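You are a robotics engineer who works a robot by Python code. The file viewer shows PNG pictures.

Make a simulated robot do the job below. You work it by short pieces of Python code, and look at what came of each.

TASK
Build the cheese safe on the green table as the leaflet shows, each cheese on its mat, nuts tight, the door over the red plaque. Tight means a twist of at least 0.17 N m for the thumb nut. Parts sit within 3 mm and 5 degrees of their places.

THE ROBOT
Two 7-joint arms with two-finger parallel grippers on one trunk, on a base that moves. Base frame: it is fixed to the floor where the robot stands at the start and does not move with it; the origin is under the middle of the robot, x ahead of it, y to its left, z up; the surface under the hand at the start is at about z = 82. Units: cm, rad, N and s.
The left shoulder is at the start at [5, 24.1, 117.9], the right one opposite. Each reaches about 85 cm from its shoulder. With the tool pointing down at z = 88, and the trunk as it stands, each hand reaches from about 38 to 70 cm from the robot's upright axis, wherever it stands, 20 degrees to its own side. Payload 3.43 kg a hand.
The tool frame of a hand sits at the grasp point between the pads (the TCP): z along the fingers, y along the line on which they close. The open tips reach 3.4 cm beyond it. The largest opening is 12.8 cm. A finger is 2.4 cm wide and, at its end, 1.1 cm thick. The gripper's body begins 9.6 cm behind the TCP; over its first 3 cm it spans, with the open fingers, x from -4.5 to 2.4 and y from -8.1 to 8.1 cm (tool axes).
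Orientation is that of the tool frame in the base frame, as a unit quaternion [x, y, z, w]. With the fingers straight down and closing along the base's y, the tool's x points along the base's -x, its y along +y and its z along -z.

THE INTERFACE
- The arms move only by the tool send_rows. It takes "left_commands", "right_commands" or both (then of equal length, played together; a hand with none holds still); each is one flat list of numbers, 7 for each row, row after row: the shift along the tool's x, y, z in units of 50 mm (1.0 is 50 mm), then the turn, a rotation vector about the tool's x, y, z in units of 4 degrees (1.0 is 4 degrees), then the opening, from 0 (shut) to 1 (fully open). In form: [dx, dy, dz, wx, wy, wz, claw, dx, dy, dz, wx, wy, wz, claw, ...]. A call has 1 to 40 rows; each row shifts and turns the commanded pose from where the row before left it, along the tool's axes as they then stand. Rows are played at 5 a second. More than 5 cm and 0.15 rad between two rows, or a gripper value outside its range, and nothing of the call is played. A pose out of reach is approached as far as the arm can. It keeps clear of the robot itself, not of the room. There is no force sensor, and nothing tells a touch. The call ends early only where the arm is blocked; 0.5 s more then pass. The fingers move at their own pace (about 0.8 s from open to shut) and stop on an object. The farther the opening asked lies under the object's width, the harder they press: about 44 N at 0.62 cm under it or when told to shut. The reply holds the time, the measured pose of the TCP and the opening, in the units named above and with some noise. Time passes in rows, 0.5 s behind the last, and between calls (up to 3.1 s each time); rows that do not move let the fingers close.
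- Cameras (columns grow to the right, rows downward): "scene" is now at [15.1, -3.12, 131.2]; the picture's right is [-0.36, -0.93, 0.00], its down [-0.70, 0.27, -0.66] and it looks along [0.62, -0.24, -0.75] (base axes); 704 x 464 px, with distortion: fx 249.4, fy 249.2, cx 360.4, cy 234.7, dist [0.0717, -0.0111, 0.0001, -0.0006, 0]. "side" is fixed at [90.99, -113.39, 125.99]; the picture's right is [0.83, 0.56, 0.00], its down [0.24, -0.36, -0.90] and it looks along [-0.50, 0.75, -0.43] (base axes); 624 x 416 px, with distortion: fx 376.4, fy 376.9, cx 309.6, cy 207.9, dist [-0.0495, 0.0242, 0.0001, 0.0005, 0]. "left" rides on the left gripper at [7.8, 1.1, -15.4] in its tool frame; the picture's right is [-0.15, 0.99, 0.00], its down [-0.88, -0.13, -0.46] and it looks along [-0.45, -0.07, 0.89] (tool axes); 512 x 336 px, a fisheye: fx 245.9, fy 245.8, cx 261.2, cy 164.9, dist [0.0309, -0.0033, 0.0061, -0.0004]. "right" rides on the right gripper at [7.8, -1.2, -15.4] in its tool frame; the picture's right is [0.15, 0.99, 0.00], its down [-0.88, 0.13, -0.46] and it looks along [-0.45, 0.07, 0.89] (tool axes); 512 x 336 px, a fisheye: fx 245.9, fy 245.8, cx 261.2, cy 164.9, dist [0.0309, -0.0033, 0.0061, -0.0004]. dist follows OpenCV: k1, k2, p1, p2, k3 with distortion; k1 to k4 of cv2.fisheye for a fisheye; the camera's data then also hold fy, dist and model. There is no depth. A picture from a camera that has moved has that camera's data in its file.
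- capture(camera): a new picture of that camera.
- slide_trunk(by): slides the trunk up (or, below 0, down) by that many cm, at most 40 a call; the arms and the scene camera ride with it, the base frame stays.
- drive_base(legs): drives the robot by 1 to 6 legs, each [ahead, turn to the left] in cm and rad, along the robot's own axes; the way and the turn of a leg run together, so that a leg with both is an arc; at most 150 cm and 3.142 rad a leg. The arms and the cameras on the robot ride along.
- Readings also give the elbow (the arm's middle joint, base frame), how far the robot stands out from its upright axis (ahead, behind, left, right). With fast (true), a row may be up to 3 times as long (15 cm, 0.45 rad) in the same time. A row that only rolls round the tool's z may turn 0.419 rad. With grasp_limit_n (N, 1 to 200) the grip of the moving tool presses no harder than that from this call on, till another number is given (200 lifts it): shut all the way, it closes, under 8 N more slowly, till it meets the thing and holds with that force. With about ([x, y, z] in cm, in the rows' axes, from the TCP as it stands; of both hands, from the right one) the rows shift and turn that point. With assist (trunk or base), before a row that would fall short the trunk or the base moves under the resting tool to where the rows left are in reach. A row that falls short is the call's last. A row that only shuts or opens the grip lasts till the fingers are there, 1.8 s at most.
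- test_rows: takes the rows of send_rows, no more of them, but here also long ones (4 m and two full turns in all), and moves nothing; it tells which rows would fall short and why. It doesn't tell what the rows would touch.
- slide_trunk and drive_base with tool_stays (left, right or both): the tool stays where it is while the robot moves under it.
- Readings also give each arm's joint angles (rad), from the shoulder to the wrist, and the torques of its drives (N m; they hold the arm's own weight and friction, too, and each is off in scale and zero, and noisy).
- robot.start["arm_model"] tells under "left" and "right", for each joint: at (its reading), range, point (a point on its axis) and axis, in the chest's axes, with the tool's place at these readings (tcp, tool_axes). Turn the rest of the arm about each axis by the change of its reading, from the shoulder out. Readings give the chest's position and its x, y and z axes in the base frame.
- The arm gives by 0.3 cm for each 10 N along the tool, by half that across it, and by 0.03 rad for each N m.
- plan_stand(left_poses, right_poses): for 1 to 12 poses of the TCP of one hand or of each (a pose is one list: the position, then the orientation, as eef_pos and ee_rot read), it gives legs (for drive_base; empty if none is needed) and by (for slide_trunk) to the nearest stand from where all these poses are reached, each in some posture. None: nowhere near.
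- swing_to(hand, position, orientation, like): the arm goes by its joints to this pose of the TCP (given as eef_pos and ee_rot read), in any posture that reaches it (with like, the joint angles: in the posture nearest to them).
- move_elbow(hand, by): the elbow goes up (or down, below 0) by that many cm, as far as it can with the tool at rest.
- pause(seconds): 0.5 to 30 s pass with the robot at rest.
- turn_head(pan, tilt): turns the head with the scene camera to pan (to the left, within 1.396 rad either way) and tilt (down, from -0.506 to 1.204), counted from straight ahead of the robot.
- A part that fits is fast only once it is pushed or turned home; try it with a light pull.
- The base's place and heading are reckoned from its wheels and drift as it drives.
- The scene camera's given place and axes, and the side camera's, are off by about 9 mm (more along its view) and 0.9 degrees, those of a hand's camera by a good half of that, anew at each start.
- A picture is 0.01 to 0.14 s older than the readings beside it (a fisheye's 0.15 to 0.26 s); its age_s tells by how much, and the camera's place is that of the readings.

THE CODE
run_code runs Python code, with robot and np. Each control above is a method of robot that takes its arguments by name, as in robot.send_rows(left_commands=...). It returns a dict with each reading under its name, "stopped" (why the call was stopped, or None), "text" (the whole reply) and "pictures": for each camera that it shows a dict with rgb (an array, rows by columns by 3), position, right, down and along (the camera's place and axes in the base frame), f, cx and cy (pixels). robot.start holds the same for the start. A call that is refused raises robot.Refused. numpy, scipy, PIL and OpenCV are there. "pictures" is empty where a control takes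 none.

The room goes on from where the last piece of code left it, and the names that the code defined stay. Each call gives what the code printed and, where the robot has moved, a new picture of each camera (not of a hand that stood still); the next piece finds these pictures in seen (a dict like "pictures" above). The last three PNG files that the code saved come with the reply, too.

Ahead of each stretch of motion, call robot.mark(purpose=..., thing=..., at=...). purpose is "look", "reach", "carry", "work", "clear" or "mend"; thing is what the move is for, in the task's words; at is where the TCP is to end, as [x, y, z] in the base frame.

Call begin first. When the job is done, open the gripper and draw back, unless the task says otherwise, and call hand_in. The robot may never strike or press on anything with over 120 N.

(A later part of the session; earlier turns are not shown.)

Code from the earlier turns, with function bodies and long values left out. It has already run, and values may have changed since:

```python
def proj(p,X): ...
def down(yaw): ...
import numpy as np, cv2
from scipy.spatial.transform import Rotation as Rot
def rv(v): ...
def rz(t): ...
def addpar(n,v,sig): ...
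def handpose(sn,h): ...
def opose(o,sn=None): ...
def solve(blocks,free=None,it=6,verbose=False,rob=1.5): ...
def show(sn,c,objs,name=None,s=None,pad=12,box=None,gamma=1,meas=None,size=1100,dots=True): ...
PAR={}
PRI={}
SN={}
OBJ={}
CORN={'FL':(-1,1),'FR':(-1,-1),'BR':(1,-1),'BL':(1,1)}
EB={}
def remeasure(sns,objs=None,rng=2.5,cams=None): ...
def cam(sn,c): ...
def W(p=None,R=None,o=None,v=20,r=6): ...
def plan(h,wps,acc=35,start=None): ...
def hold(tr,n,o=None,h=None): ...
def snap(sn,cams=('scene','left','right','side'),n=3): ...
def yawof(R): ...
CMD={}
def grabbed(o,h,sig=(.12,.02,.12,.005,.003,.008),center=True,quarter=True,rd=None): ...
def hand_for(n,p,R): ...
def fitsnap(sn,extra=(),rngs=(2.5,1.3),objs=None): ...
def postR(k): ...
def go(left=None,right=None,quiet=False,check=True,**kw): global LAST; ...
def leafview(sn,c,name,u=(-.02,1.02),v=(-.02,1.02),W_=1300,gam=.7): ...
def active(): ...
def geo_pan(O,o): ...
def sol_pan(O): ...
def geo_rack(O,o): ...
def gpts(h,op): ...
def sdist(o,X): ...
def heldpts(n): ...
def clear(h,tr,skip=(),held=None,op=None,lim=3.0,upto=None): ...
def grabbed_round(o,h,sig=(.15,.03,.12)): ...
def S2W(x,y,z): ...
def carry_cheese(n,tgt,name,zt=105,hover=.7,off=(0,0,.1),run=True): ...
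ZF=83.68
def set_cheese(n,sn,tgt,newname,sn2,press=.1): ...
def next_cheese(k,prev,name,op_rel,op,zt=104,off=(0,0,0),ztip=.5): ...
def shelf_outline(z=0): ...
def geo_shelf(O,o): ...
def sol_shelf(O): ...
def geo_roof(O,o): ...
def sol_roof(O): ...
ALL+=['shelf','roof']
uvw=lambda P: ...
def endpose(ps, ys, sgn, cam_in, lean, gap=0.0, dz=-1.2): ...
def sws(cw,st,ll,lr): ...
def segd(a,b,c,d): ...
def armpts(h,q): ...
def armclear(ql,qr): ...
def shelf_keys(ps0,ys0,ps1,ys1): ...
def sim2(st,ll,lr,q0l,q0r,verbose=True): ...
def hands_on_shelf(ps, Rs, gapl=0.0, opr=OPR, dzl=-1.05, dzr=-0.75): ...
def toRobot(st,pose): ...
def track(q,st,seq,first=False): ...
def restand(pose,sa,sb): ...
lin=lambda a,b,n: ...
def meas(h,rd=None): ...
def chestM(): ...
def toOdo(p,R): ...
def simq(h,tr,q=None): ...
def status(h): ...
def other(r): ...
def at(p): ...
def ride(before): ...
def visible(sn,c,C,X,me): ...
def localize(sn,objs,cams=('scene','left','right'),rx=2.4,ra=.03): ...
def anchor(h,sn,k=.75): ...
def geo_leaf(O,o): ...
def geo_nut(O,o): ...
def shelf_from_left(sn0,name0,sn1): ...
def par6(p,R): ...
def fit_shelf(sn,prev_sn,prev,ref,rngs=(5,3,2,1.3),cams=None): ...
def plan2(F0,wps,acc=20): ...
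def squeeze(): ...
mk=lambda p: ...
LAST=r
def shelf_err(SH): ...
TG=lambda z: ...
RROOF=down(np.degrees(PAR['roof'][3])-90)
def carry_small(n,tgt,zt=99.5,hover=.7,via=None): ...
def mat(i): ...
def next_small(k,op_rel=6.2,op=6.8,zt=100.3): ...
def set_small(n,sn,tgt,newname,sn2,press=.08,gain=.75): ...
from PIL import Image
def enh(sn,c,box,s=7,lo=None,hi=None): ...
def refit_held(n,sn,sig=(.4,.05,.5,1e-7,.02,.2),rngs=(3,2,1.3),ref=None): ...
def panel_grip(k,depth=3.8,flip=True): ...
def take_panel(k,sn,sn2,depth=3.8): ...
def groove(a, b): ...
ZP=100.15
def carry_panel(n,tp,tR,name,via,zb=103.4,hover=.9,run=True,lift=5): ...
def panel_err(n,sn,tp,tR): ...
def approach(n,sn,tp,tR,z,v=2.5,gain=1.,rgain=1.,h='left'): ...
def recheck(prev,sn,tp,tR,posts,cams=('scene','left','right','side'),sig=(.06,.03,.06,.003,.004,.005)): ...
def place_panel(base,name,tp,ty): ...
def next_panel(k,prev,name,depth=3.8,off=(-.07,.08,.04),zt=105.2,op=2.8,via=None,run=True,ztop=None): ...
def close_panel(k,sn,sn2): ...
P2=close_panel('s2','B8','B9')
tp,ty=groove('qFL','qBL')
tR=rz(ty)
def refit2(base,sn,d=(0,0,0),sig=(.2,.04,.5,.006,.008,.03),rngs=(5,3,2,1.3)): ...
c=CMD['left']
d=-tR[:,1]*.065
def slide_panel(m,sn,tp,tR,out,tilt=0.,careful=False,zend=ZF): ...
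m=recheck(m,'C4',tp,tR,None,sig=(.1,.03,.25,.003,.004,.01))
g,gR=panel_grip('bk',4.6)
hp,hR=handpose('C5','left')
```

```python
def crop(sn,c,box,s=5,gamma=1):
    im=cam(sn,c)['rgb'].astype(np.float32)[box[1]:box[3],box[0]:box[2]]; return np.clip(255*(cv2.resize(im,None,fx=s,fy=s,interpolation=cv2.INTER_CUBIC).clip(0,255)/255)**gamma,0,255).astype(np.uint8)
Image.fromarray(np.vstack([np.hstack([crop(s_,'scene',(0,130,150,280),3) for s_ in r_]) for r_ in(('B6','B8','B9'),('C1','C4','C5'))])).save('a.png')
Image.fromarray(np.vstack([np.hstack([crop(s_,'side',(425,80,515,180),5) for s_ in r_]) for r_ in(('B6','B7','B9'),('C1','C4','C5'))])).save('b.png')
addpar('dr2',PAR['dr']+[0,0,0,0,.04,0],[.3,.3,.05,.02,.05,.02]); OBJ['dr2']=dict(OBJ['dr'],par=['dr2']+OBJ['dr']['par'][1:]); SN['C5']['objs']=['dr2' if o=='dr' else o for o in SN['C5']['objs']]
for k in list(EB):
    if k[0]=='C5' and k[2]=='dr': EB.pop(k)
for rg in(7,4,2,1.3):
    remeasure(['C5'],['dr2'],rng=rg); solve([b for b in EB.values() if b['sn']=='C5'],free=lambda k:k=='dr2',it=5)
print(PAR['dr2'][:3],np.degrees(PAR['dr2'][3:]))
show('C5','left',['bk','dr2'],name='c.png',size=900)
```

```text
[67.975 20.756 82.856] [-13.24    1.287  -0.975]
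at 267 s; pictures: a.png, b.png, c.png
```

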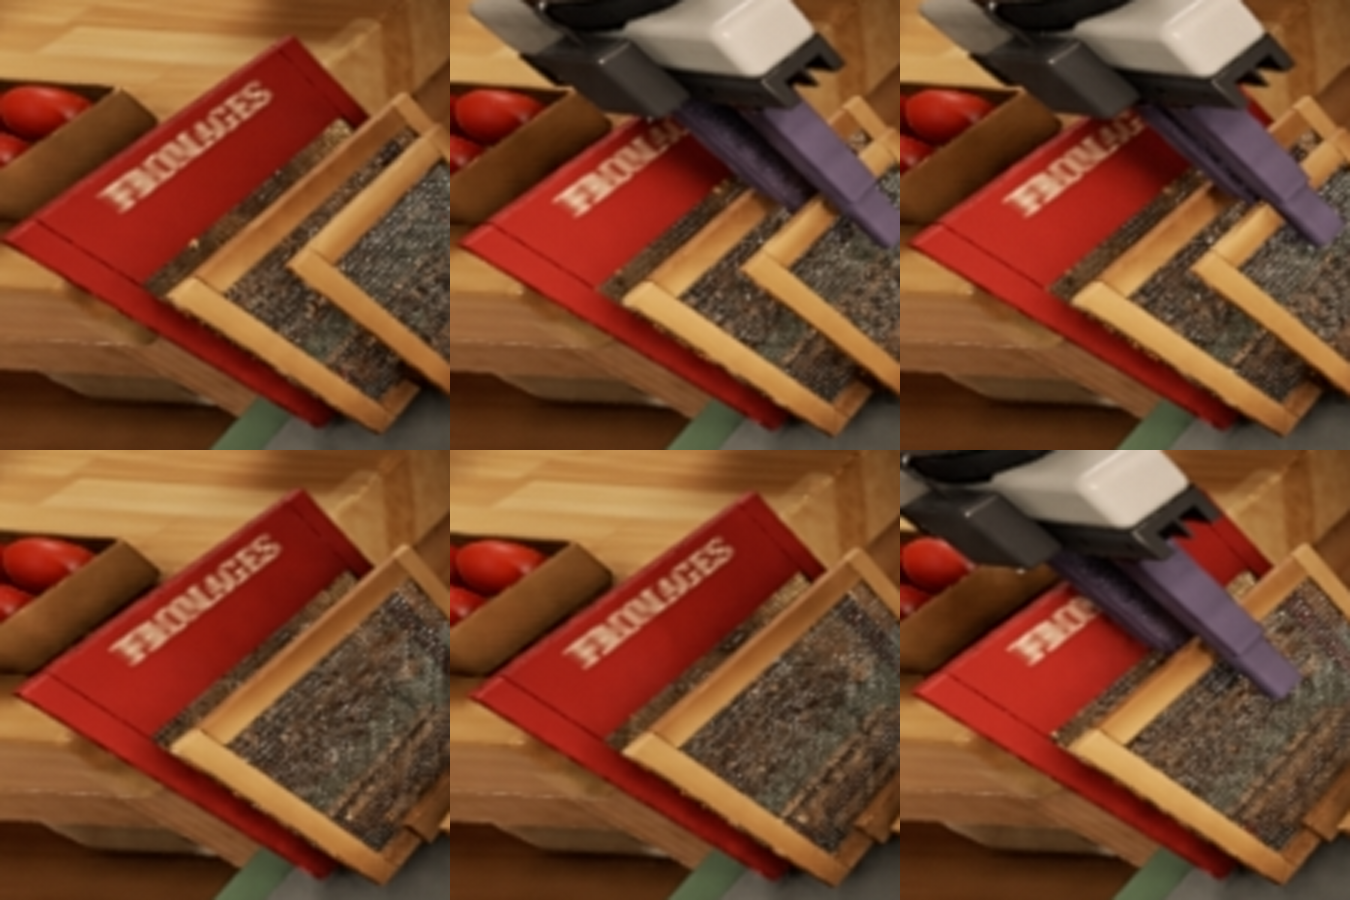

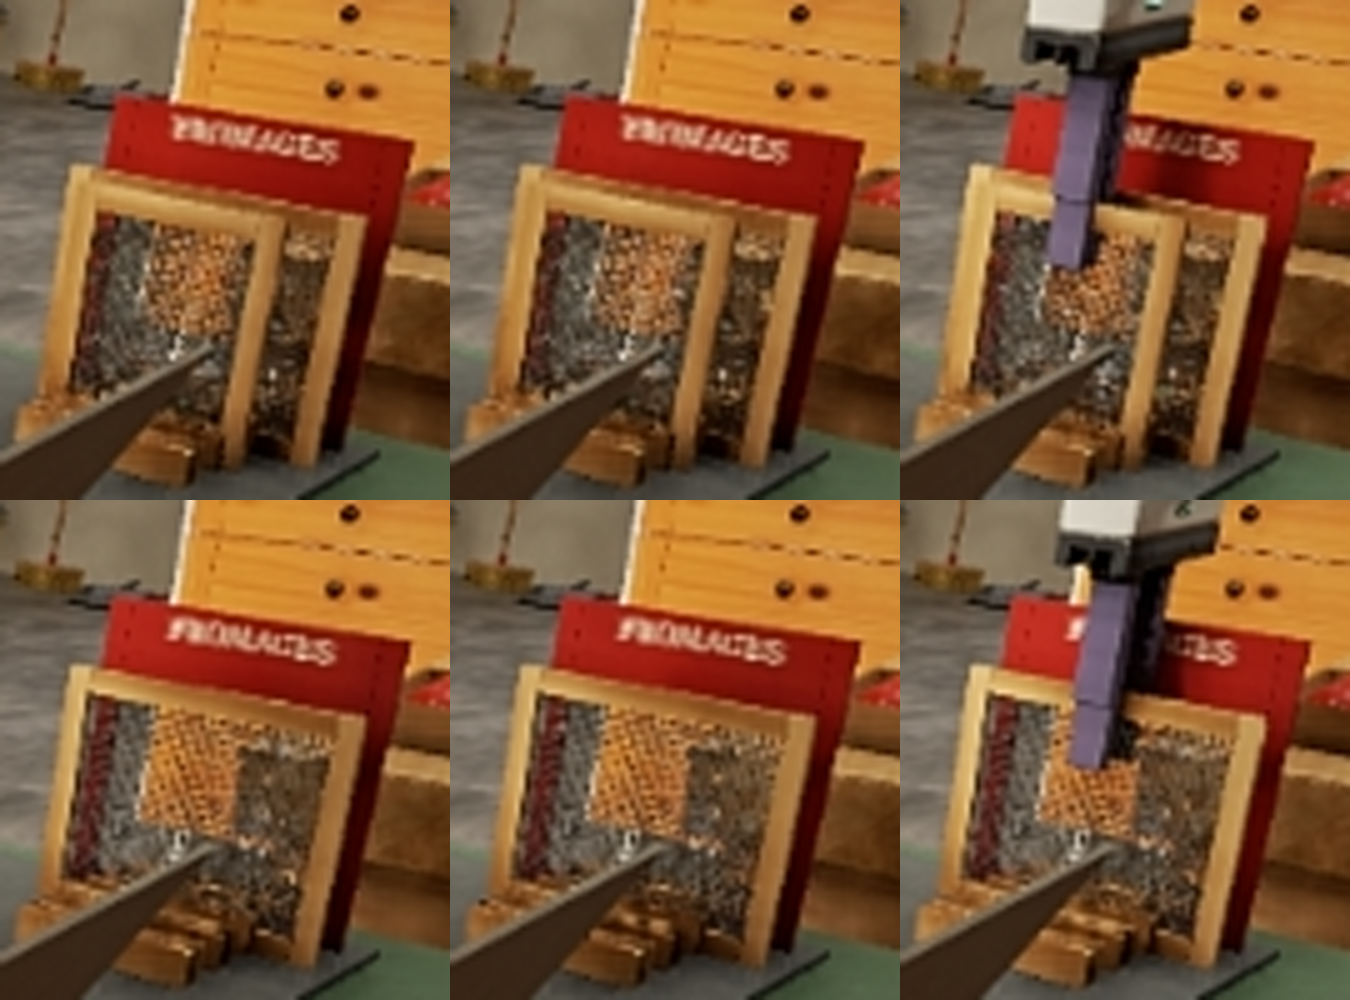

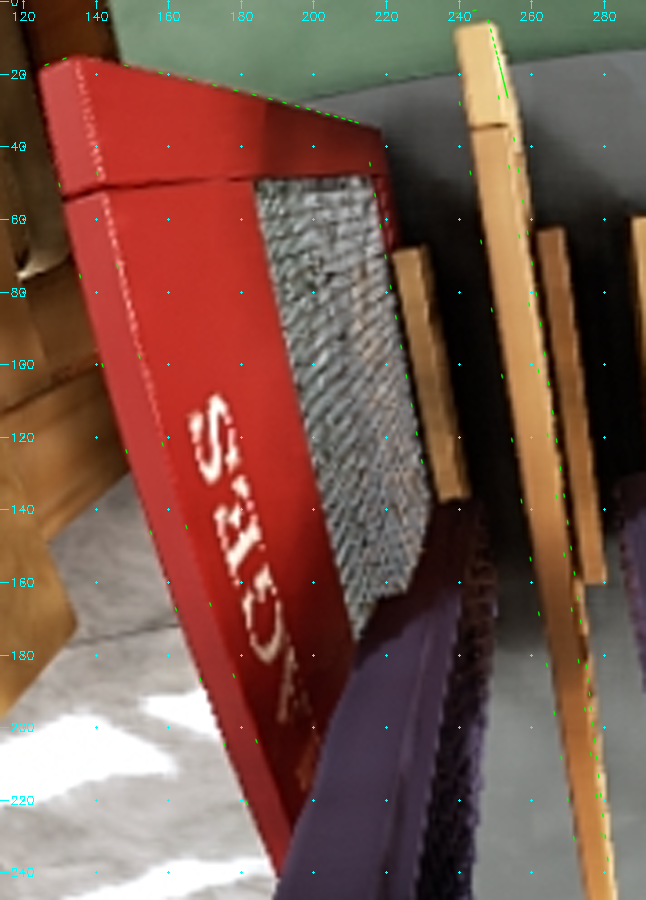

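```python
ALL[ALL.index('dr')]='dr2'
go(left=hold([],3,o=0,h='left')); assert .3<LAST['left_opening']<.7
P3=grabbed('bk','left',sig=(.15,.03,.15,.006,.006,.01)); snap('C6',cams=('scene','left','side'),n=2); fitsnap('C6',[P3]); print(P3,PAR[P3][:3],np.degrees(PAR[P3][3:]),PAR['h_left@C6'][:3])
tp,ty=groove('qBL','qBR'); tR=rz(ty); print(np.degrees(ty))
def carry_panel(n,tp,tR,name,via,zb=104.,hover=1.4,run=True,ztop=ZP):
    hp,hR=hand_for(n,np.r_[tp[:2],ztop+hover],tR); zt=hp[2]+zb-ztop-hover; c=CMD['left']
    wps=[W(c[0]+[0,0,2.5],r=.2,v=4),W(c[0]+[0,0,7],r=3,v=12)]+[W(np.r_[p[:2],zt if p[2]==0 else p[2]],hR if turn else None,r=r_,v=16) for p,turn,r_ in via]+[W(np.r_[hp[:2],zt],hR,r=1.2,v=16),W(hp,v=6)]
    tr=plan('left',wps,acc=22); simq('left',tr); res=clear('left',tr,held=n,op=.6,skip=('racks1','racks2','rackbk'))
    if run:
        assert all(v[0]>.7 for k,v in res.items())
        robot.mark(purpose='carry',thing=name,at=at(hp-[0,0,ztop+hover-ZF])); go(left=hold(tr,2))
    return tr
tr=carry_panel(P3,tp,tR,'back panel',[(np.r_[S2W(7,42,0)[:2],112],False,5),(S2W(8.3,24,0),True,6)],run=False)
print(np.array([np.r_[t[0],yawof(t[1])] for t in tr]).round(1))
```

```text
left t 268.3 at [66.85 16.1  97.73] meas-cmd [ 0.02 -0.05 -0.17] rot(deg) [-0.31 -0.08 -0.  ] open 0.48 chest z 122.94 
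   q [1.792, 1.15, -1.988, 1.077, -1.382, 1.424, -0.113] tau [13.54, -3.51, 5.7, -1.64, 0.1, 0.0, -0.07]
in hand before squeeze [ -0.046  -0.199 -15.112] 179.95658882060752 [-0.008  0.   ]
bkh [ -0.186   0.061 -14.923] [179.785   0.253   0.472] [-0.101  0.017 -0.187]
-102.63313478555618
 sim left rows 31 maxerr 0.00 margins [0.91 0.55 0.59 1.03 1.42 0.18 2.17] end [ 2.01  0.16 -1.71  1.16 -1.15  1.69 -0.58]
 clearances [(('held', 'rods'), (1.0, 30)), (('held', 'qBL'), (1.4, 30)), (('held', 'qBR'), (1.4, 30)), (('fing', 'dr2'), (2.1, 4)), (('held', 'pL'), (2.1, 30)), (('held', 'pR'), (2.2, 30))]
[[ 66.8  16.1  98.3 167.4]
 [ 66.8  16.1  99.1 167.4]
 [ 66.8  16.1  99.9 167.4]
 [ 66.8  16.1 100.8 167.4]
 [ 66.8  16.1 102.6 167.4]
 [ 66.7  15.4 104.9 167.4]
 [ 66.5  13.1 106.8 167.4]
 [ 66.1  10.4 108.5 167.4]
 [ 65.8   7.7 110.1 167.2]
 [ 65.5   5.  111.6 164. ]
 [ 65.2   2.6 112.8 156.8]
 [ 64.9   1.  113.4 149.1]
 [ 64.7  -0.5 114.  141.5]
 [ 64.5  -2.  114.6 133.8]
 [ 64.2  -3.5 115.2 126.1]
 [ 64.   -5.  115.8 118.5]
 [ 63.8  -6.6 116.4 110.8]
 [ 63.6  -8.1 117.  103.1]
 [ 63.3  -9.6 117.5  95.5]
 [ 63.1 -11.4 118.1  87.8]
 [ 62.5 -14.2 118.7  81. ]
 [ 61.9 -17.2 118.9  78. ]
 [ 61.2 -20.3 118.9  77.6]
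 [ 60.5 -23.4 118.9  77.6]
 [ 59.9 -26.5 118.9  77.6]
 [ 59.2 -29.5 118.9  77.6]
 [ 58.5 -32.6 118.9  77.6]
 [ 57.9 -35.2 118.9  77.6]
 [ 57.6 -36.5 118.   77.6]
 [ 57.6 -36.6 116.9  77.6]
 [ 57.6 -36.6 116.5  77.6]]
at 268 s; pictures: scene, left, side
```

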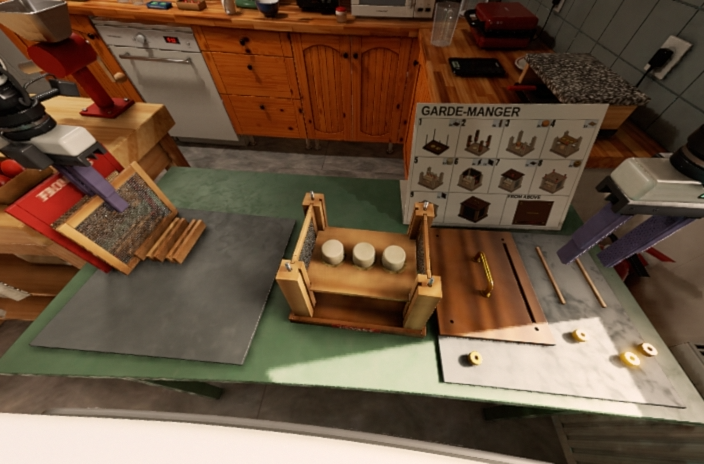

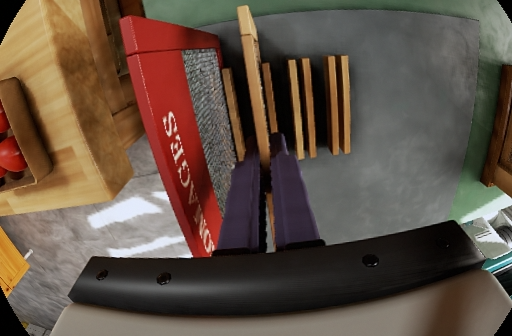

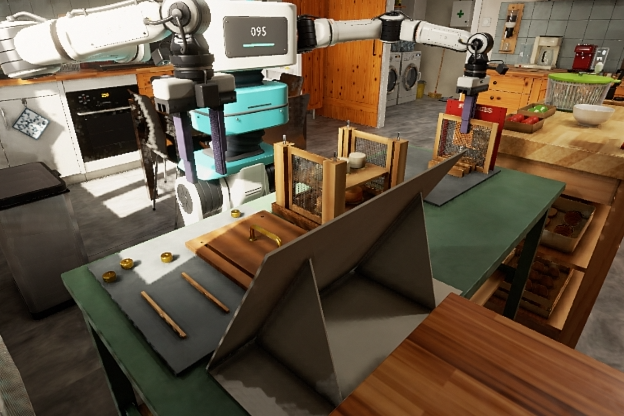

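```python
PAR[P3][2]-=.12
tr=carry_panel(P3,tp,tR,'back panel',[(np.r_[S2W(7,42,0)[:2],112],False,5),(S2W(8.3,24,0),True,6)])
snap('C7',n=3); m=refit2(P3,'C7'); panel_err(m,'C7',tp,tR)
show('C7','left',[m,'qBR','qBL'],name='a.png',box=(225,0,295,90),size=800); show('C7','scene',[m,'qBR','qBL'],name='b.png',size=1000); show('C7','side',[m,'qBR','qBL'],name='c.png',size=900)
```

```text
sim left rows 31 maxerr 0.00 margins [0.91 0.55 0.59 1.03 1.42 0.18 2.17] end [ 2.01  0.16 -1.71  1.16 -1.15  1.69 -0.58]
 clearances [(('held', 'rods'), (1.0, 30)), (('held', 'qBL'), (1.4, 30)), (('held', 'qBR'), (1.4, 30)), (('fing', 'dr2'), (2.1, 4)), (('held', 'pL'), (2.1, 30)), (('held', 'pR'), (2.2, 30))]
left t 275.0 at [ 57.58 -36.58 116.55] meas-cmd [-0.03 -0.02 -0.05] rot(deg) [-0.33 -0.2   0.05] open 0.48 chest z 122.97 
   q [2.019, 0.162, -1.719, 1.175, -1.145, 1.676, -0.571] tau [18.08, 0.6, 5.68, -2.22, 0.01, 0.06, -0.11]
bkh_C7 [  0.024   0.027 -15.069] [180.075   0.096  -0.092] hand corr [ 0.005 -0.075  0.007]
bottom centre err (along, across) [-0.086  0.107] z 101.48 rot [0.34 0.27 0.37]
at 275 s; pictures: scene, left, side, a.png, b.png, c.png
```

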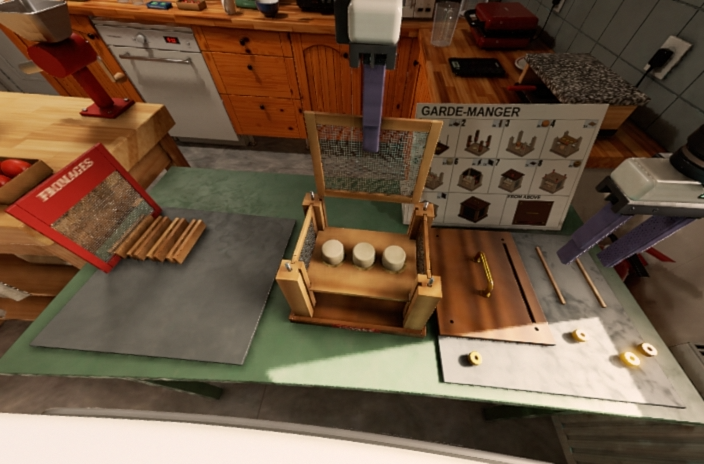

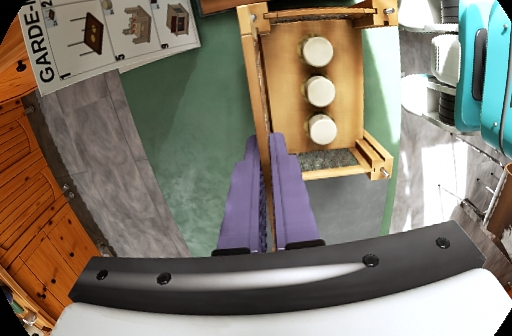

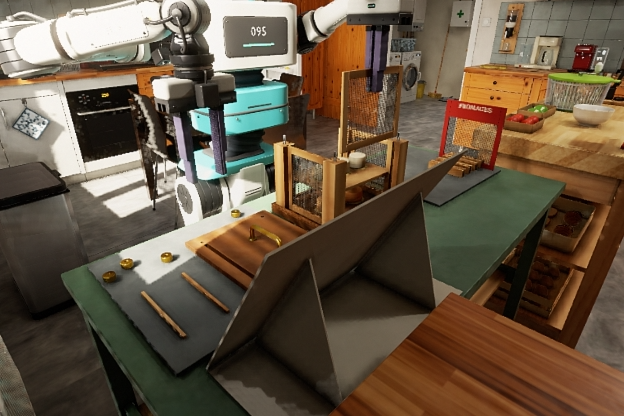

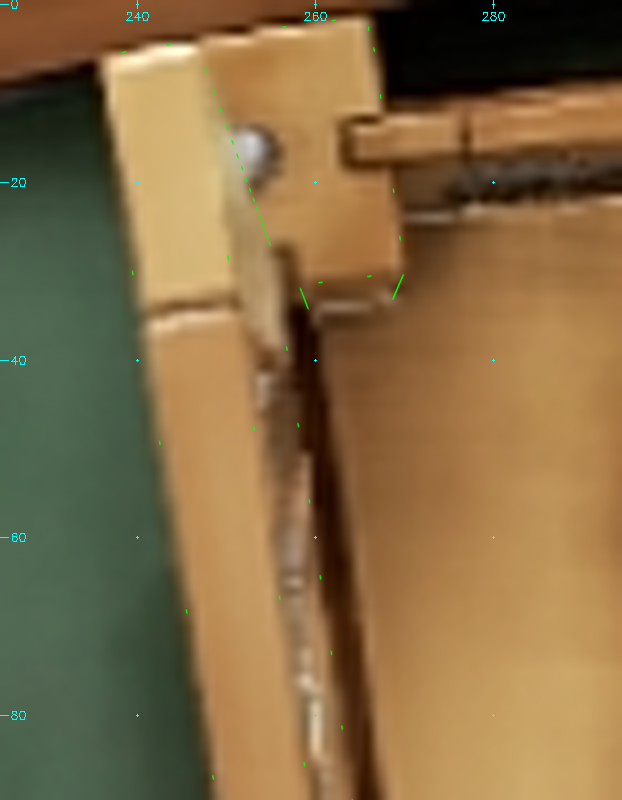

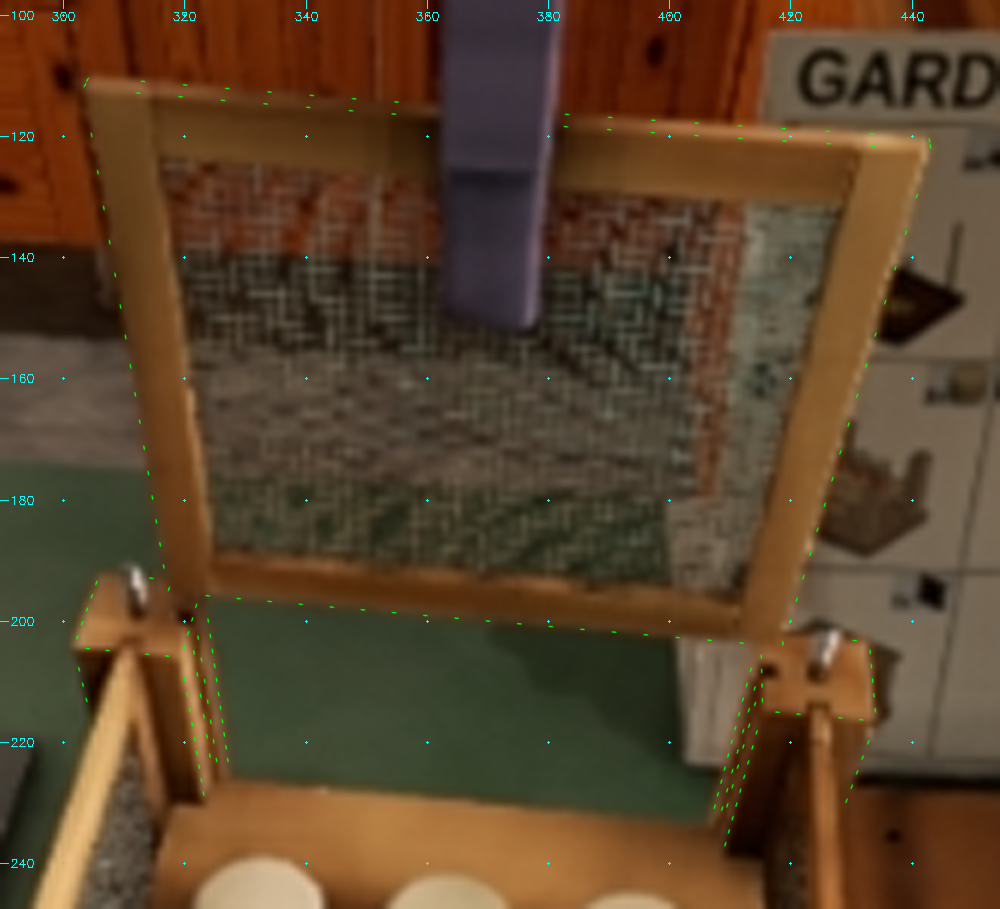

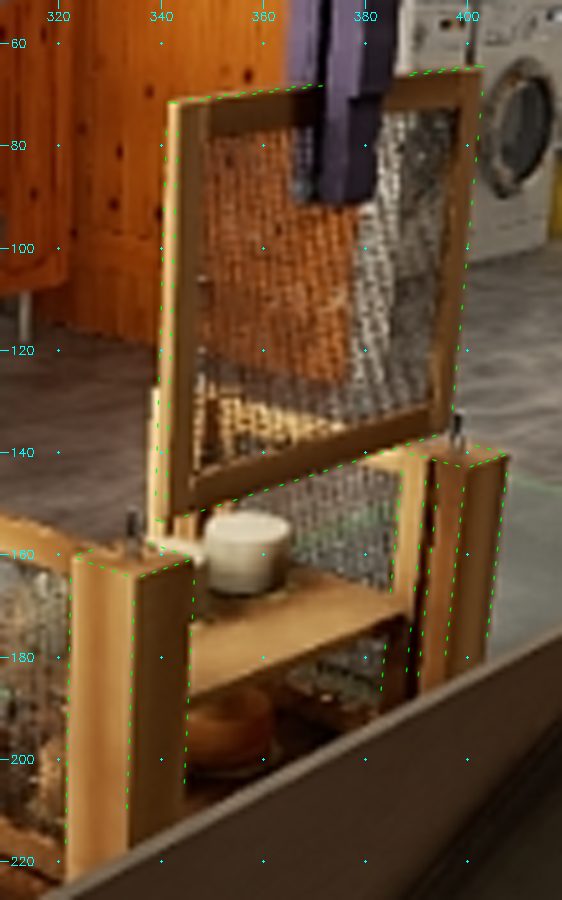

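```python
hp,hR=approach(m,'C7',tp,tR,100.48,gain=.7,rgain=.8)
go(left=hold(plan('left',[W(hp,hR,v=2.5)],acc=10),2))
m=recheck(m,'C8',tp,tR,None,sig=(.1,.03,.2,.003,.004,.01))
show('C8','left',[m,'qBR','qBL'],name='a.png',box=(232,0,280,55),size=700); show('C8','scene',[m,'qBR','qBL'],name='b.png',box=(298,175,438,220),size=1300)
```

```text
left t 276.3 at [ 57.48 -36.58 115.57] meas-cmd [-0.12 -0.02 -0.03] rot(deg) [-0.13 -0.49 -0.14] open 0.48 chest z 122.97 
   q [2.005, 0.169, -1.723, 1.196, -1.154, 1.658, -0.569] tau [18.71, 0.64, 6.0, -2.04, 0.08, 0.02, -0.04]
bkh_C8 [  0.004   0.026 -15.054] [180.102   0.119  -0.119] hand corr [ 0.05  -0.074 -0.012]
bottom centre err (along, across) [-0.017  0.063] z 100.5 rot [ 0.39  0.22 -0.15]
at 276 s; pictures: scene, left, side, a.png, b.png
```

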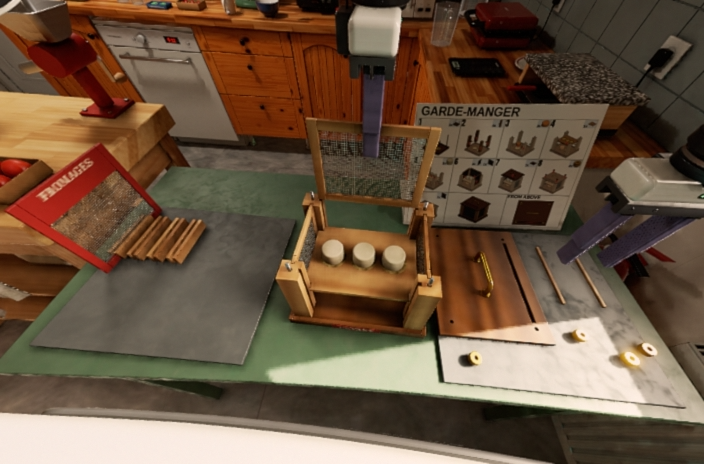

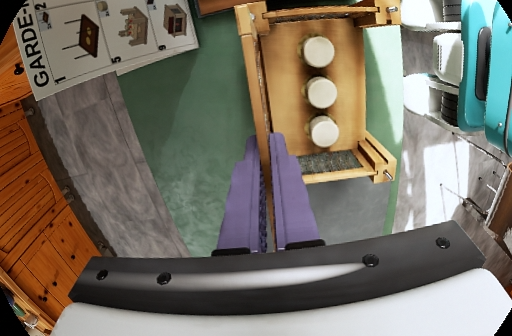

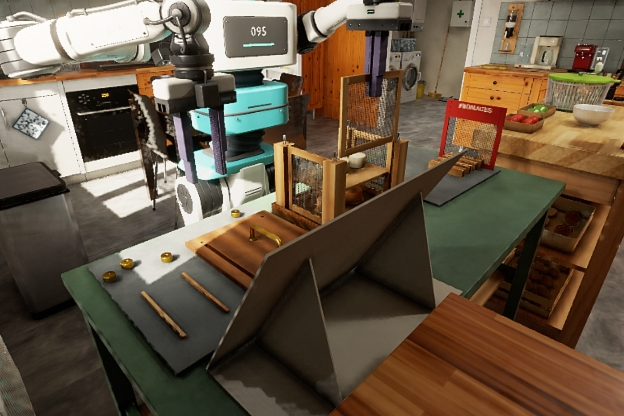

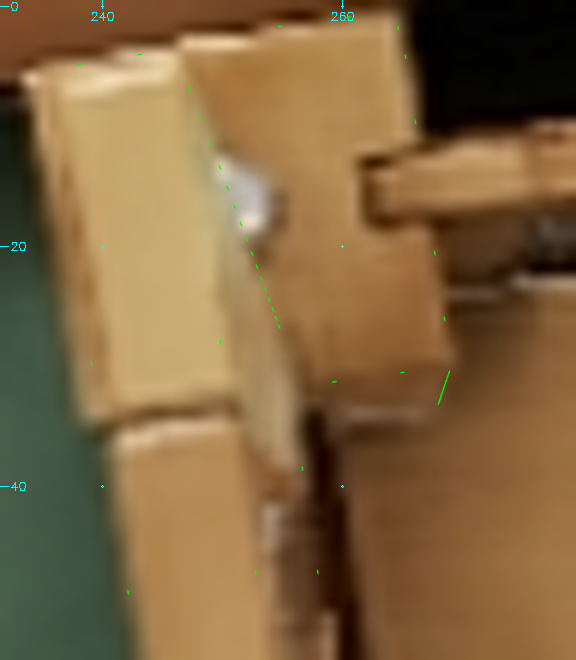

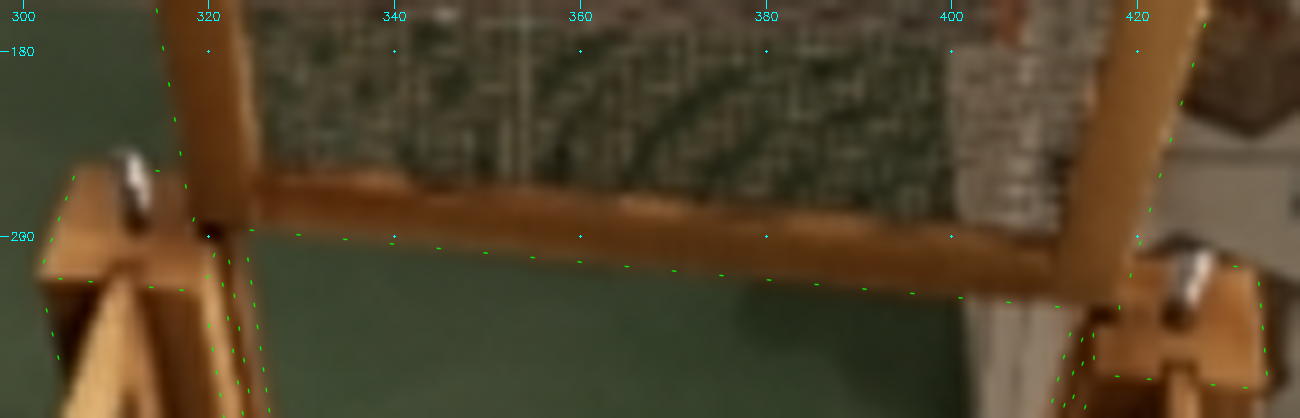

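```python
c=CMD['left']; d=-tR[:,1]*.055; R1=rz(np.radians(.1))@c[1]
go(left=hold(plan('left',[W(c[0]+d+[0,0,-.1],R1,v=.7,r=.03),W(c[0]+d+[0,0,-1.0],v=1.5)],acc=10),1))
m=recheck(m,'C9',tp,tR,None,sig=(.1,.03,.2,.003,.004,.01))
show('C9','left',[m,'qBR','qBL'],name='a.png',box=(232,0,280,55),size=700); show('C9','scene',[m,'qBR','qBL'],name='b.png',box=(298,175,438,220),size=1300)
```

```text
left t 277.8 at [ 57.52 -36.51 114.55] meas-cmd [-0.03  0.04 -0.05] rot(deg) [-0.12 -0.44 -0.11] open 0.48 chest z 122.97 
   q [1.991, 0.176, -1.73, 1.215, -1.164, 1.641, -0.56] tau [18.06, 0.38, 5.53, -1.63, 0.03, 0.02, -0.16]
bkh_C9 [  0.001   0.014 -15.064] [179.997   0.076   0.041] hand corr [-0.024 -0.065  0.028]
bottom centre err (along, across) [-0.056 -0.012] z 99.56 rot [ 0.36  0.12 -0.23]
at 278 s; pictures: scene, left, side, a.png, b.png
```

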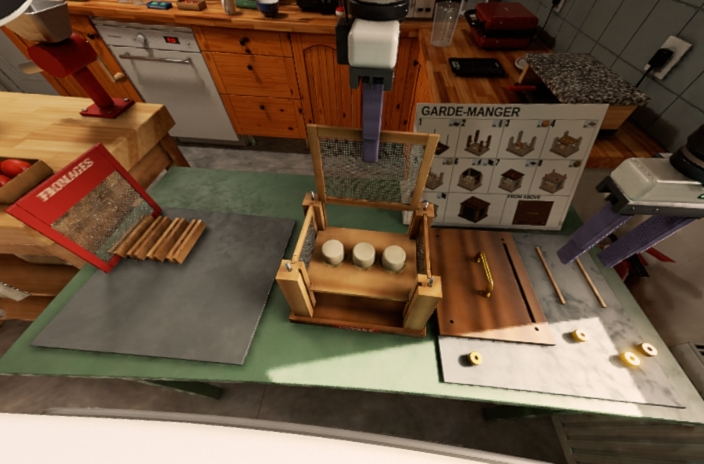

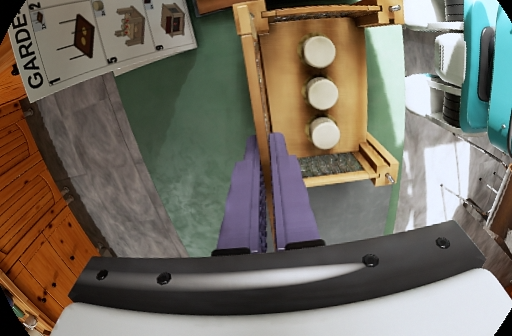

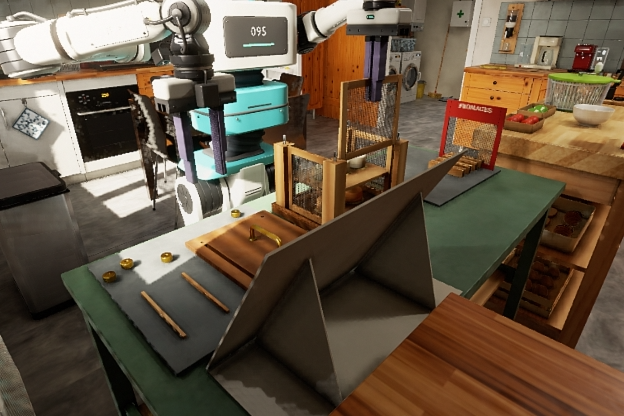

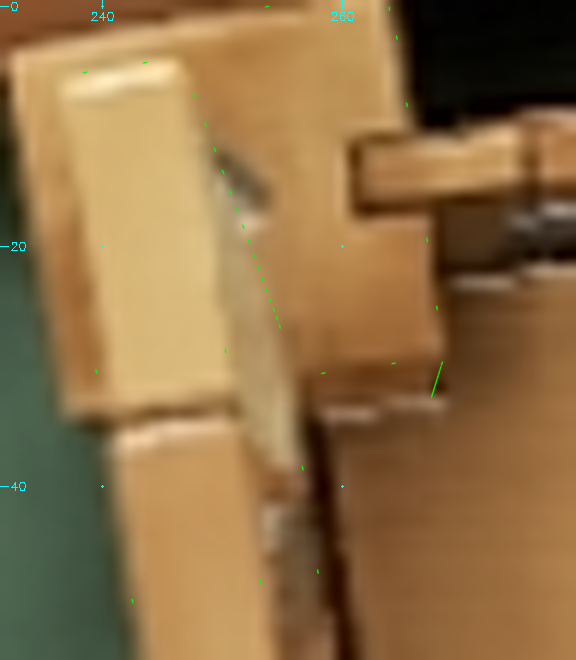

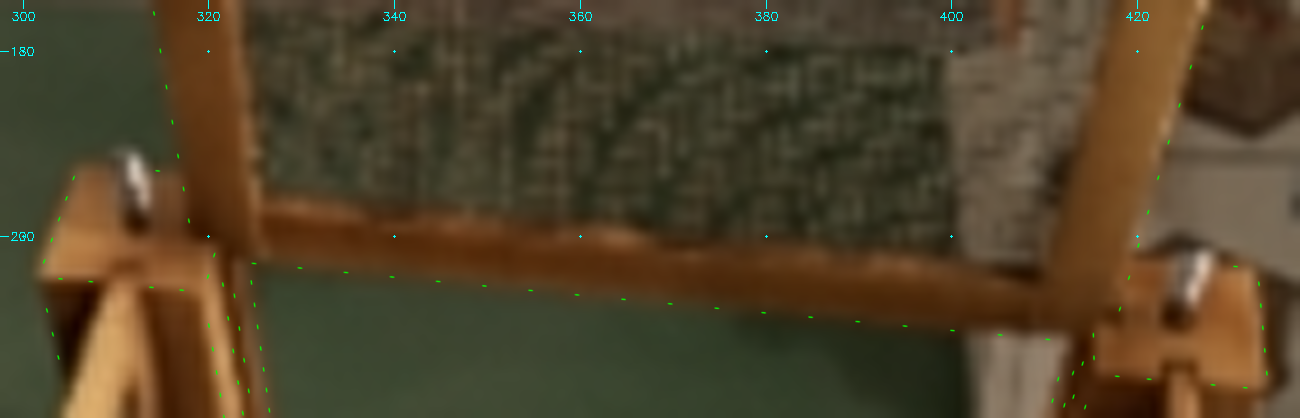

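```python
slide_panel(m,'C9',tp,tR,1,zend=ZF-.03)
m=recheck(m,'D1',tp,tR,None,sig=(.1,.03,.25,.003,.004,.01))
show('D1','left',[m,'qBR'],name='a.png',size=800); show('D1','scene',[m,'qBR','qBL','pL','pR'],name='b.png',size=1000)
```

```text
drop 15.91262598879608
left t 281.2 at [ 57.53 -36.66  98.67] meas-cmd [-0.14 -0.06 -0.01] rot(deg) [-0.39 -0.24  0.04] open 0.48 chest z 123.12 
   q [1.747, 0.197, -1.866, 1.335, -1.333, 1.361, -0.487] tau [17.98, -0.35, 5.75, -1.19, 0.09, -0.22, 0.06]
lag 0.03582300135241212
bkh_D1 [  0.001   0.01  -15.105] [179.762   0.121  -0.087] hand corr [ 0.034 -0.091  0.03 ]
bottom centre err (along, across) [0.152 0.053] z 83.63 rot [ 0.02 -0.25 -0.02]
at 281 s; pictures: scene, left, side, a.png, b.png
```

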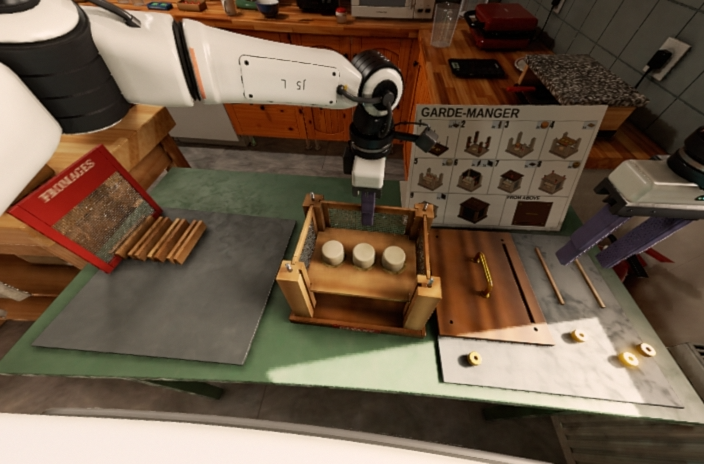

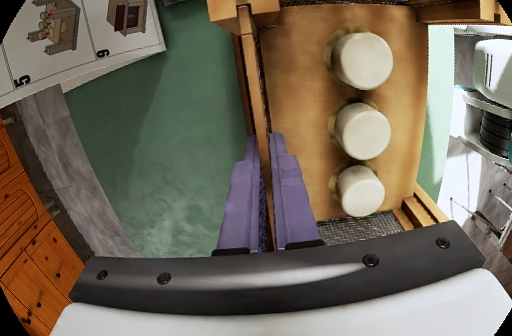

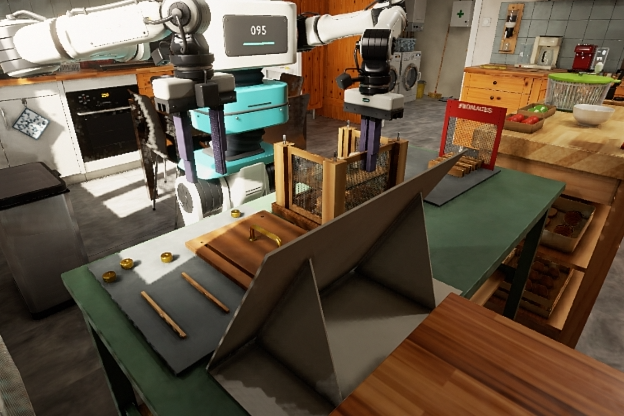

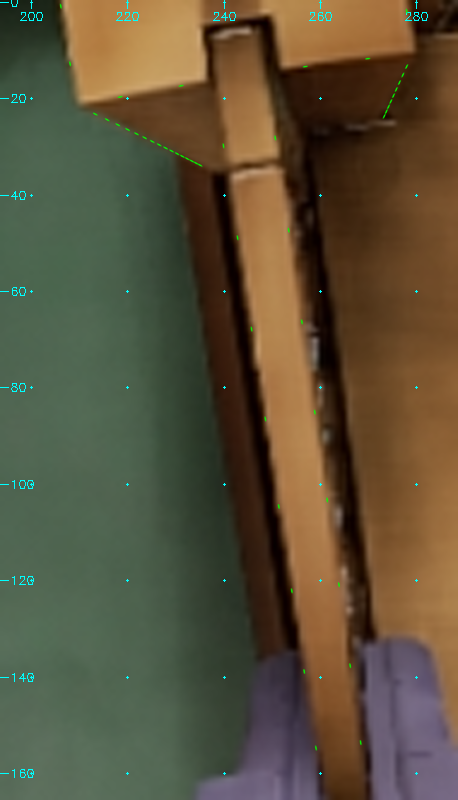

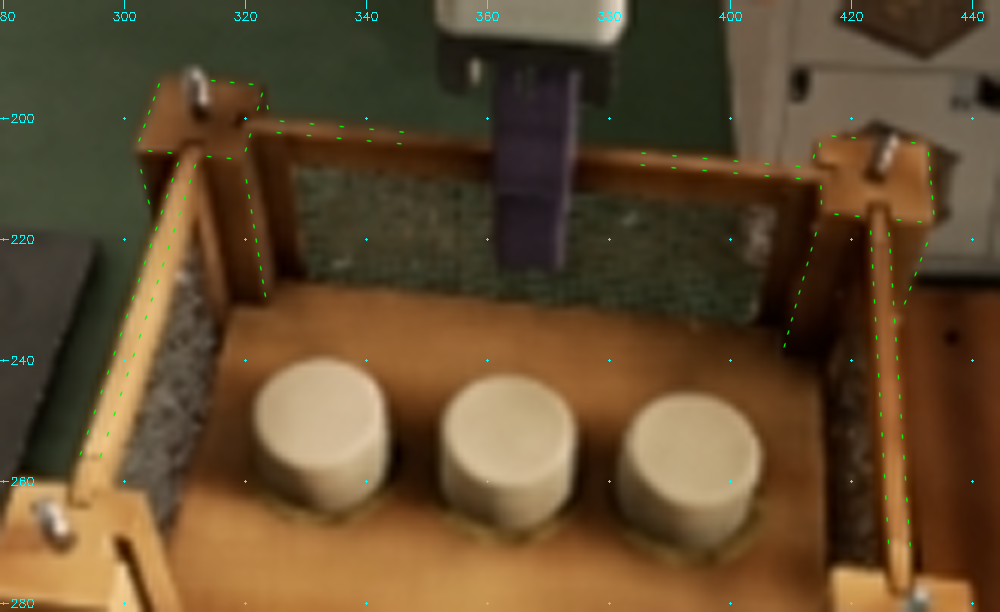

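```python
print(PAR['droof'],OBJ['roof']['solid'](OBJ['roof']))
pr,Rr=opose('roof')
def hl(C,h=3.0,L=4.3,x=0):
    pts=np.array([[x,-L,0],[x,-L,h],[x,L,h],[x,L,0]])@Rr.T+pr; return pts
ims=[]
for s_,c_ in(('B7','left'),('B8','right'),('s','right'),('B7','side'),('B8','scene')):
    C=cam(s_,c_); uv=proj(C,hl(C)); lo=np.maximum(uv.min(0)-14,0).astype(int); hi=(uv.max(0)+14).astype(int); S=int(560/max(hi-lo))
    im=crop(s_,c_,(lo[0],lo[1],hi[0],hi[1]),S).copy(); cv2.polylines(im,[(((uv-lo)+.5)*S).astype(np.int32)],False,(0,255,0),1); cv=np.zeros((570,max(200,im.shape[1]+5),3),np.uint8); cv[:im.shape[0],:im.shape[1]]=im; ims.append(cv)
Image.fromarray(np.hstack(ims)).save('a.png')
```

```text
[11.029 14.013  1.     8.3   11.298  0.323 10.11   0.389  3.3    4.8    0.5  ] [('box', (np.float64(-11.029088341744908), np.float64(-14.013015642381763), np.float64(-1.0)), (np.float64(11.029088341744908), np.float64(14.013015642381763), 0), -0.04), ('box', (np.float64(-0.5), np.float64(-4.8), np.float64(2.8)), (np.float64(0.5), np.float64(4.8), np.float64(3.8))), ('box', (np.float64(-0.5), np.float64(-5.3), 0), (np.float64(0.5), np.float64(-4.3), np.float64(3.3))), ('box', (np.float64(-0.5), np.float64(4.3), 0), (np.float64(0.5), np.float64(5.3), np.float64(3.3)))]
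at 281 s; pictures: a.png
```

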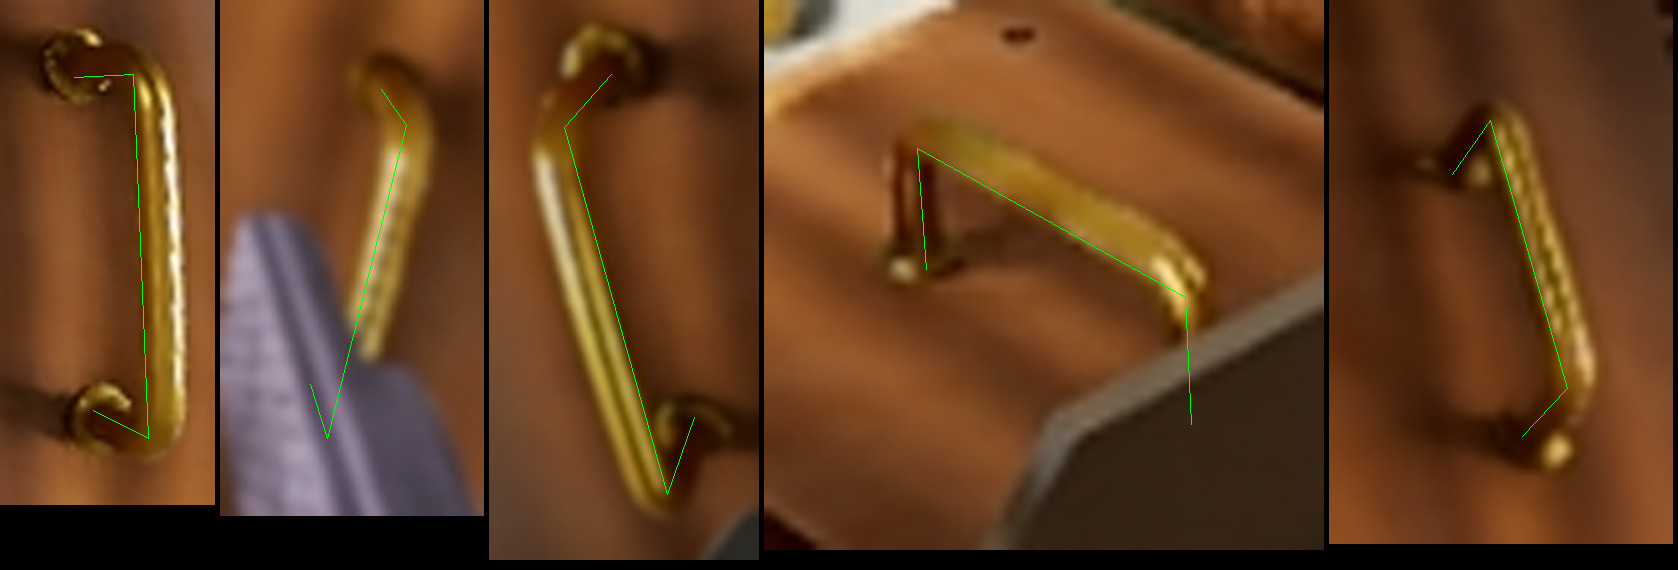

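```python
ims=[]
for s_,c_ in(('B7','left'),('B8','right'),('s','right'),('B7','side'),('B8','scene')):
    C=cam(s_,c_); uv=proj(C,hl(C,3.85,4.5)); lo=np.maximum(uv.min(0)-14,0).astype(int); hi=(uv.max(0)+14).astype(int); S=int(460/max(hi-lo))
    im=crop(s_,c_,(lo[0],lo[1],hi[0],hi[1]),S).copy(); cv2.polylines(im,[(((uv-lo)+.5)*S).astype(np.int32)],False,(0,255,0),1); cv=np.zeros((470,max(200,im.shape[1]+5),3),np.uint8); cv[:im.shape[0],:im.shape[1]]=im; ims.append(cv)
Image.fromarray(np.hstack(ims)).save('a.png')
PAR['droof'][8:10]=[3.85,4.5]; PRI['droof'][0][8:10]=[3.85,4.5]
gro=pr+[0,0,1.0+3.4]; c=CMD['right']
tr=plan('right',[W(gro+[0,0,6],r=4),W(gro,v=8)]); q=simq('right',tr)
CMD['right']=(gro,RROOF,0)
tr=plan('right',[W(gro+[0,0,21],r=4),W(S2W(0,0,109.5),down(np.degrees(PAR['safe'][3])-90),r=1),W(S2W(0,0,105.6))]); q=simq('right',tr,q)
CMD['right']=c
ch=chestM(); print(ch[0],[ (h,armpts(h,np.array(LAST[h+'_joint angles']))[0]) for h in CMD])
for k,(sx,sy) in CORN.items():
    p_=S2W(sx*8.3,sy*11.3,105); CMD['right']=c; t_=plan('right',[W(p_+[0,0,3]),W(p_)]); print(k,end=''); simq('right',t_)
```

```text
sim right rows 9 maxerr 0.00 margins [1.47 1.24 1.04 0.59 1.27 0.28 2.16] end [ 1.27  0.84 -1.53  1.7   1.35 -1.42  0.84]
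 sim right rows 21 maxerr 0.00 margins [1.16 0.52 0.91 0.74 1.06 0.2  0.04] end [ 1.8   0.12 -1.65  1.53  1.8  -1.53  2.97]
[  7.187 -28.851 123.12 ] [('left', array([ 5.  , 24.11,  0.  ])), ('right', array([  5.  , -24.12,   0.  ]))]
FL sim right rows 16 maxerr 0.00 margins [1.24 0.19 1.04 0.48 1.14 0.26 1.4 ] end [ 1.71 -0.22 -1.53  1.42  1.7  -1.6   1.6 ]
FR sim right rows 10 maxerr 0.00 margins [1.31 0.92 1.11 0.4  1.12 0.25 1.46] end [ 1.64  0.52 -1.45  2.1   1.7  -1.67  1.55]
BR sim right rows 10 maxerr 0.00 margins [1.33 0.76 1.1  0.59 1.24 0.25 1.98] end [ 1.62  0.36 -1.47  1.42  1.6  -1.7   1.02]
BL sim right rows 16 maxerr 1.07 margins [1.23 0.03 0.99 0.59 1.15 0.26 1.83] end [ 1.64 -0.37 -1.45  0.62  1.53 -1.66  0.98]
at 281 s; pictures: a.png
```

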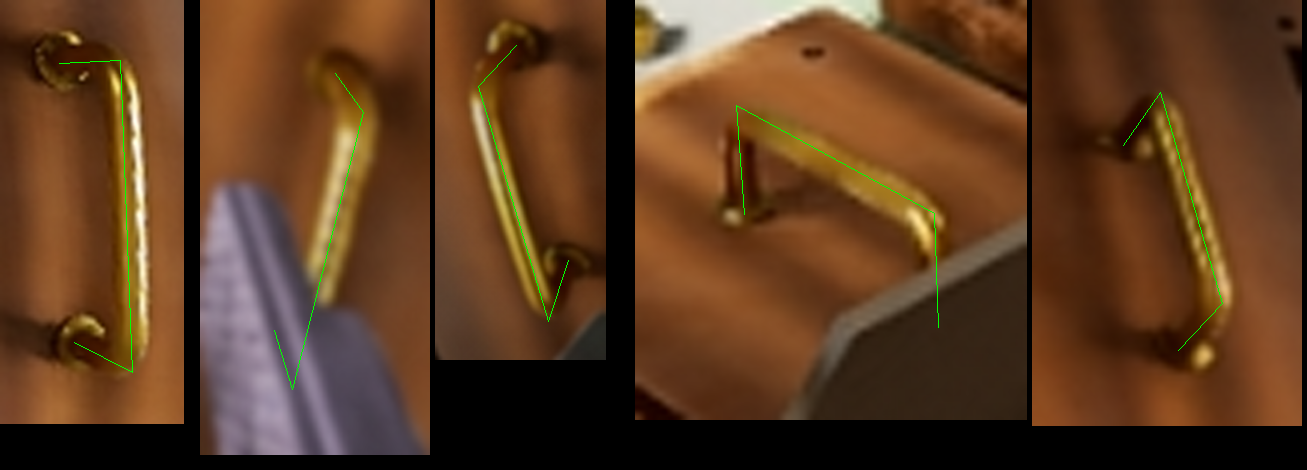

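```python
place_panel(P3,'pB',tp,ty)
yr=np.degrees(PAR['roof'][3])+90; RROOF2=down(yr)
c=CMD['left']; rel=(c[0],c[1],1.8); CMD['left']=rel
LW=S2W(8,38,108)
trl=plan('left',[W(np.r_[c[0][:2],107.5],r=2,v=14),W(LW,down(167.2),2.8,v=20)]); simq('left',trl); clear('left',trl); CMD['left']=c
cr=CMD['right']; hovr=pr+[0,0,4.35+3.4+1.2]
trr=plan('right',[W((cr[0]+hovr)/2+[0,0,1],down(yr-90),r=3),W(hovr,RROOF2,4.0)]); q=simq('right',trr); clear('right',trr)
print(len(trl),len(trr),[round(yawof(t[1])) for t in trr])
CMD['right']=(gro,RROOF2,0)
tr=plan('right',[W(gro+[0,0,21],r=4),W(S2W(0,0,109.5),down(np.degrees(PAR['safe'][3])+90),r=1),W(S2W(0,0,105.6))]); q=simq('right',tr,q); CMD['right']=cr
```

```text
sim left rows 17 maxerr 0.00 margins [0.96 0.59 0.61 0.98 1.52 0.4  2.49] end [ 2.    1.   -1.95  1.38 -1.34  1.6   0.33]
 clearances [(('fing', 'pB'), (0.5, 0)), (('fing', 'rods'), (2.1, 6))]
 sim right rows 26 maxerr 0.00 margins [1.47 1.26 0.99 0.59 1.26 0.27 0.71] end [ 1.41  0.86 -1.57  1.75  1.45 -1.47 -2.29]
 clearances [(('fing', 'roof'), (1.9, 24))]
17 26 [-8, -3, 5, 12, 20, 27, 35, 42, 50, 58, 65, 73, 80, 88, 95, 103, 110, 118, 126, 133, 141, 148, 156, 163, 168, 170]
 sim right rows 21 maxerr 0.00 margins [1.13 0.52 0.93 0.74 1.03 0.24 0.71] end [ 1.78  0.13 -1.63  1.53  1.78 -1.54 -0.17]
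at 281 s; pictures: none, as the robot has not moved
```

```python
robot.mark(purpose='clear',thing='back panel',at=at(LW)); go(left=[rel],quiet=True)
robot.mark(purpose='reach',thing='roof',at=at(gro))
go(left=hold(trl,len(trr)+1-len(trl)),right=hold(trr,1),grasp_limit_n=200)
snap('D2',n=3); fitsnap('D2',['roof','pB']); print(PAR['roof'],PAR['pB'][:3]-tp,np.degrees(PAR['pB'][3:]),PAR['h_right@D2'][:3],PAR['h_left@D2'][:3])
show('D2','right',['roof'],name='a.png'); show('D2','left',['safe','qFL','qBL','qFR','qBR','pL','pR','pB','mL','mM','mR'],name='b.png'); show('D2','side',['roof','pB','pR'],name='c.png')
```

```text
left t 287.7 at [ 65.48   0.57 107.99] meas-cmd [-0.09  0.01 -0.01] rot(deg) [-0.19 -0.23  0.02] open 2.72 chest z 123.18 
   q [2.061, 0.998, -2.037, 1.395, -1.307, 1.569, 0.326] tau [14.75, -4.77, 6.19, -1.31, 0.06, 0.02, -0.09]
right t 287.7 at [ 47.66 -62.18  92.88] meas-cmd [-0.01  0.19  0.09] rot(deg) [ 0.   -0.33 -0.45] open 4.02 chest z 123.18 
   q [1.342, 0.859, -1.482, 1.763, 1.405, -1.511, -2.274] tau [14.97, 1.39, 8.78, 0.24, -0.05, -0.07, 0.06]
[ 47.683 -62.371  83.838   1.399] [-0.06   0.003 -0.04 ] [-102.528   -0.026    0.326] [ 0.115 -0.117 -0.125] [-0.061  0.045 -0.108]
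at 288 s; pictures: scene, right, left, side, a.png, b.png, c.png
```

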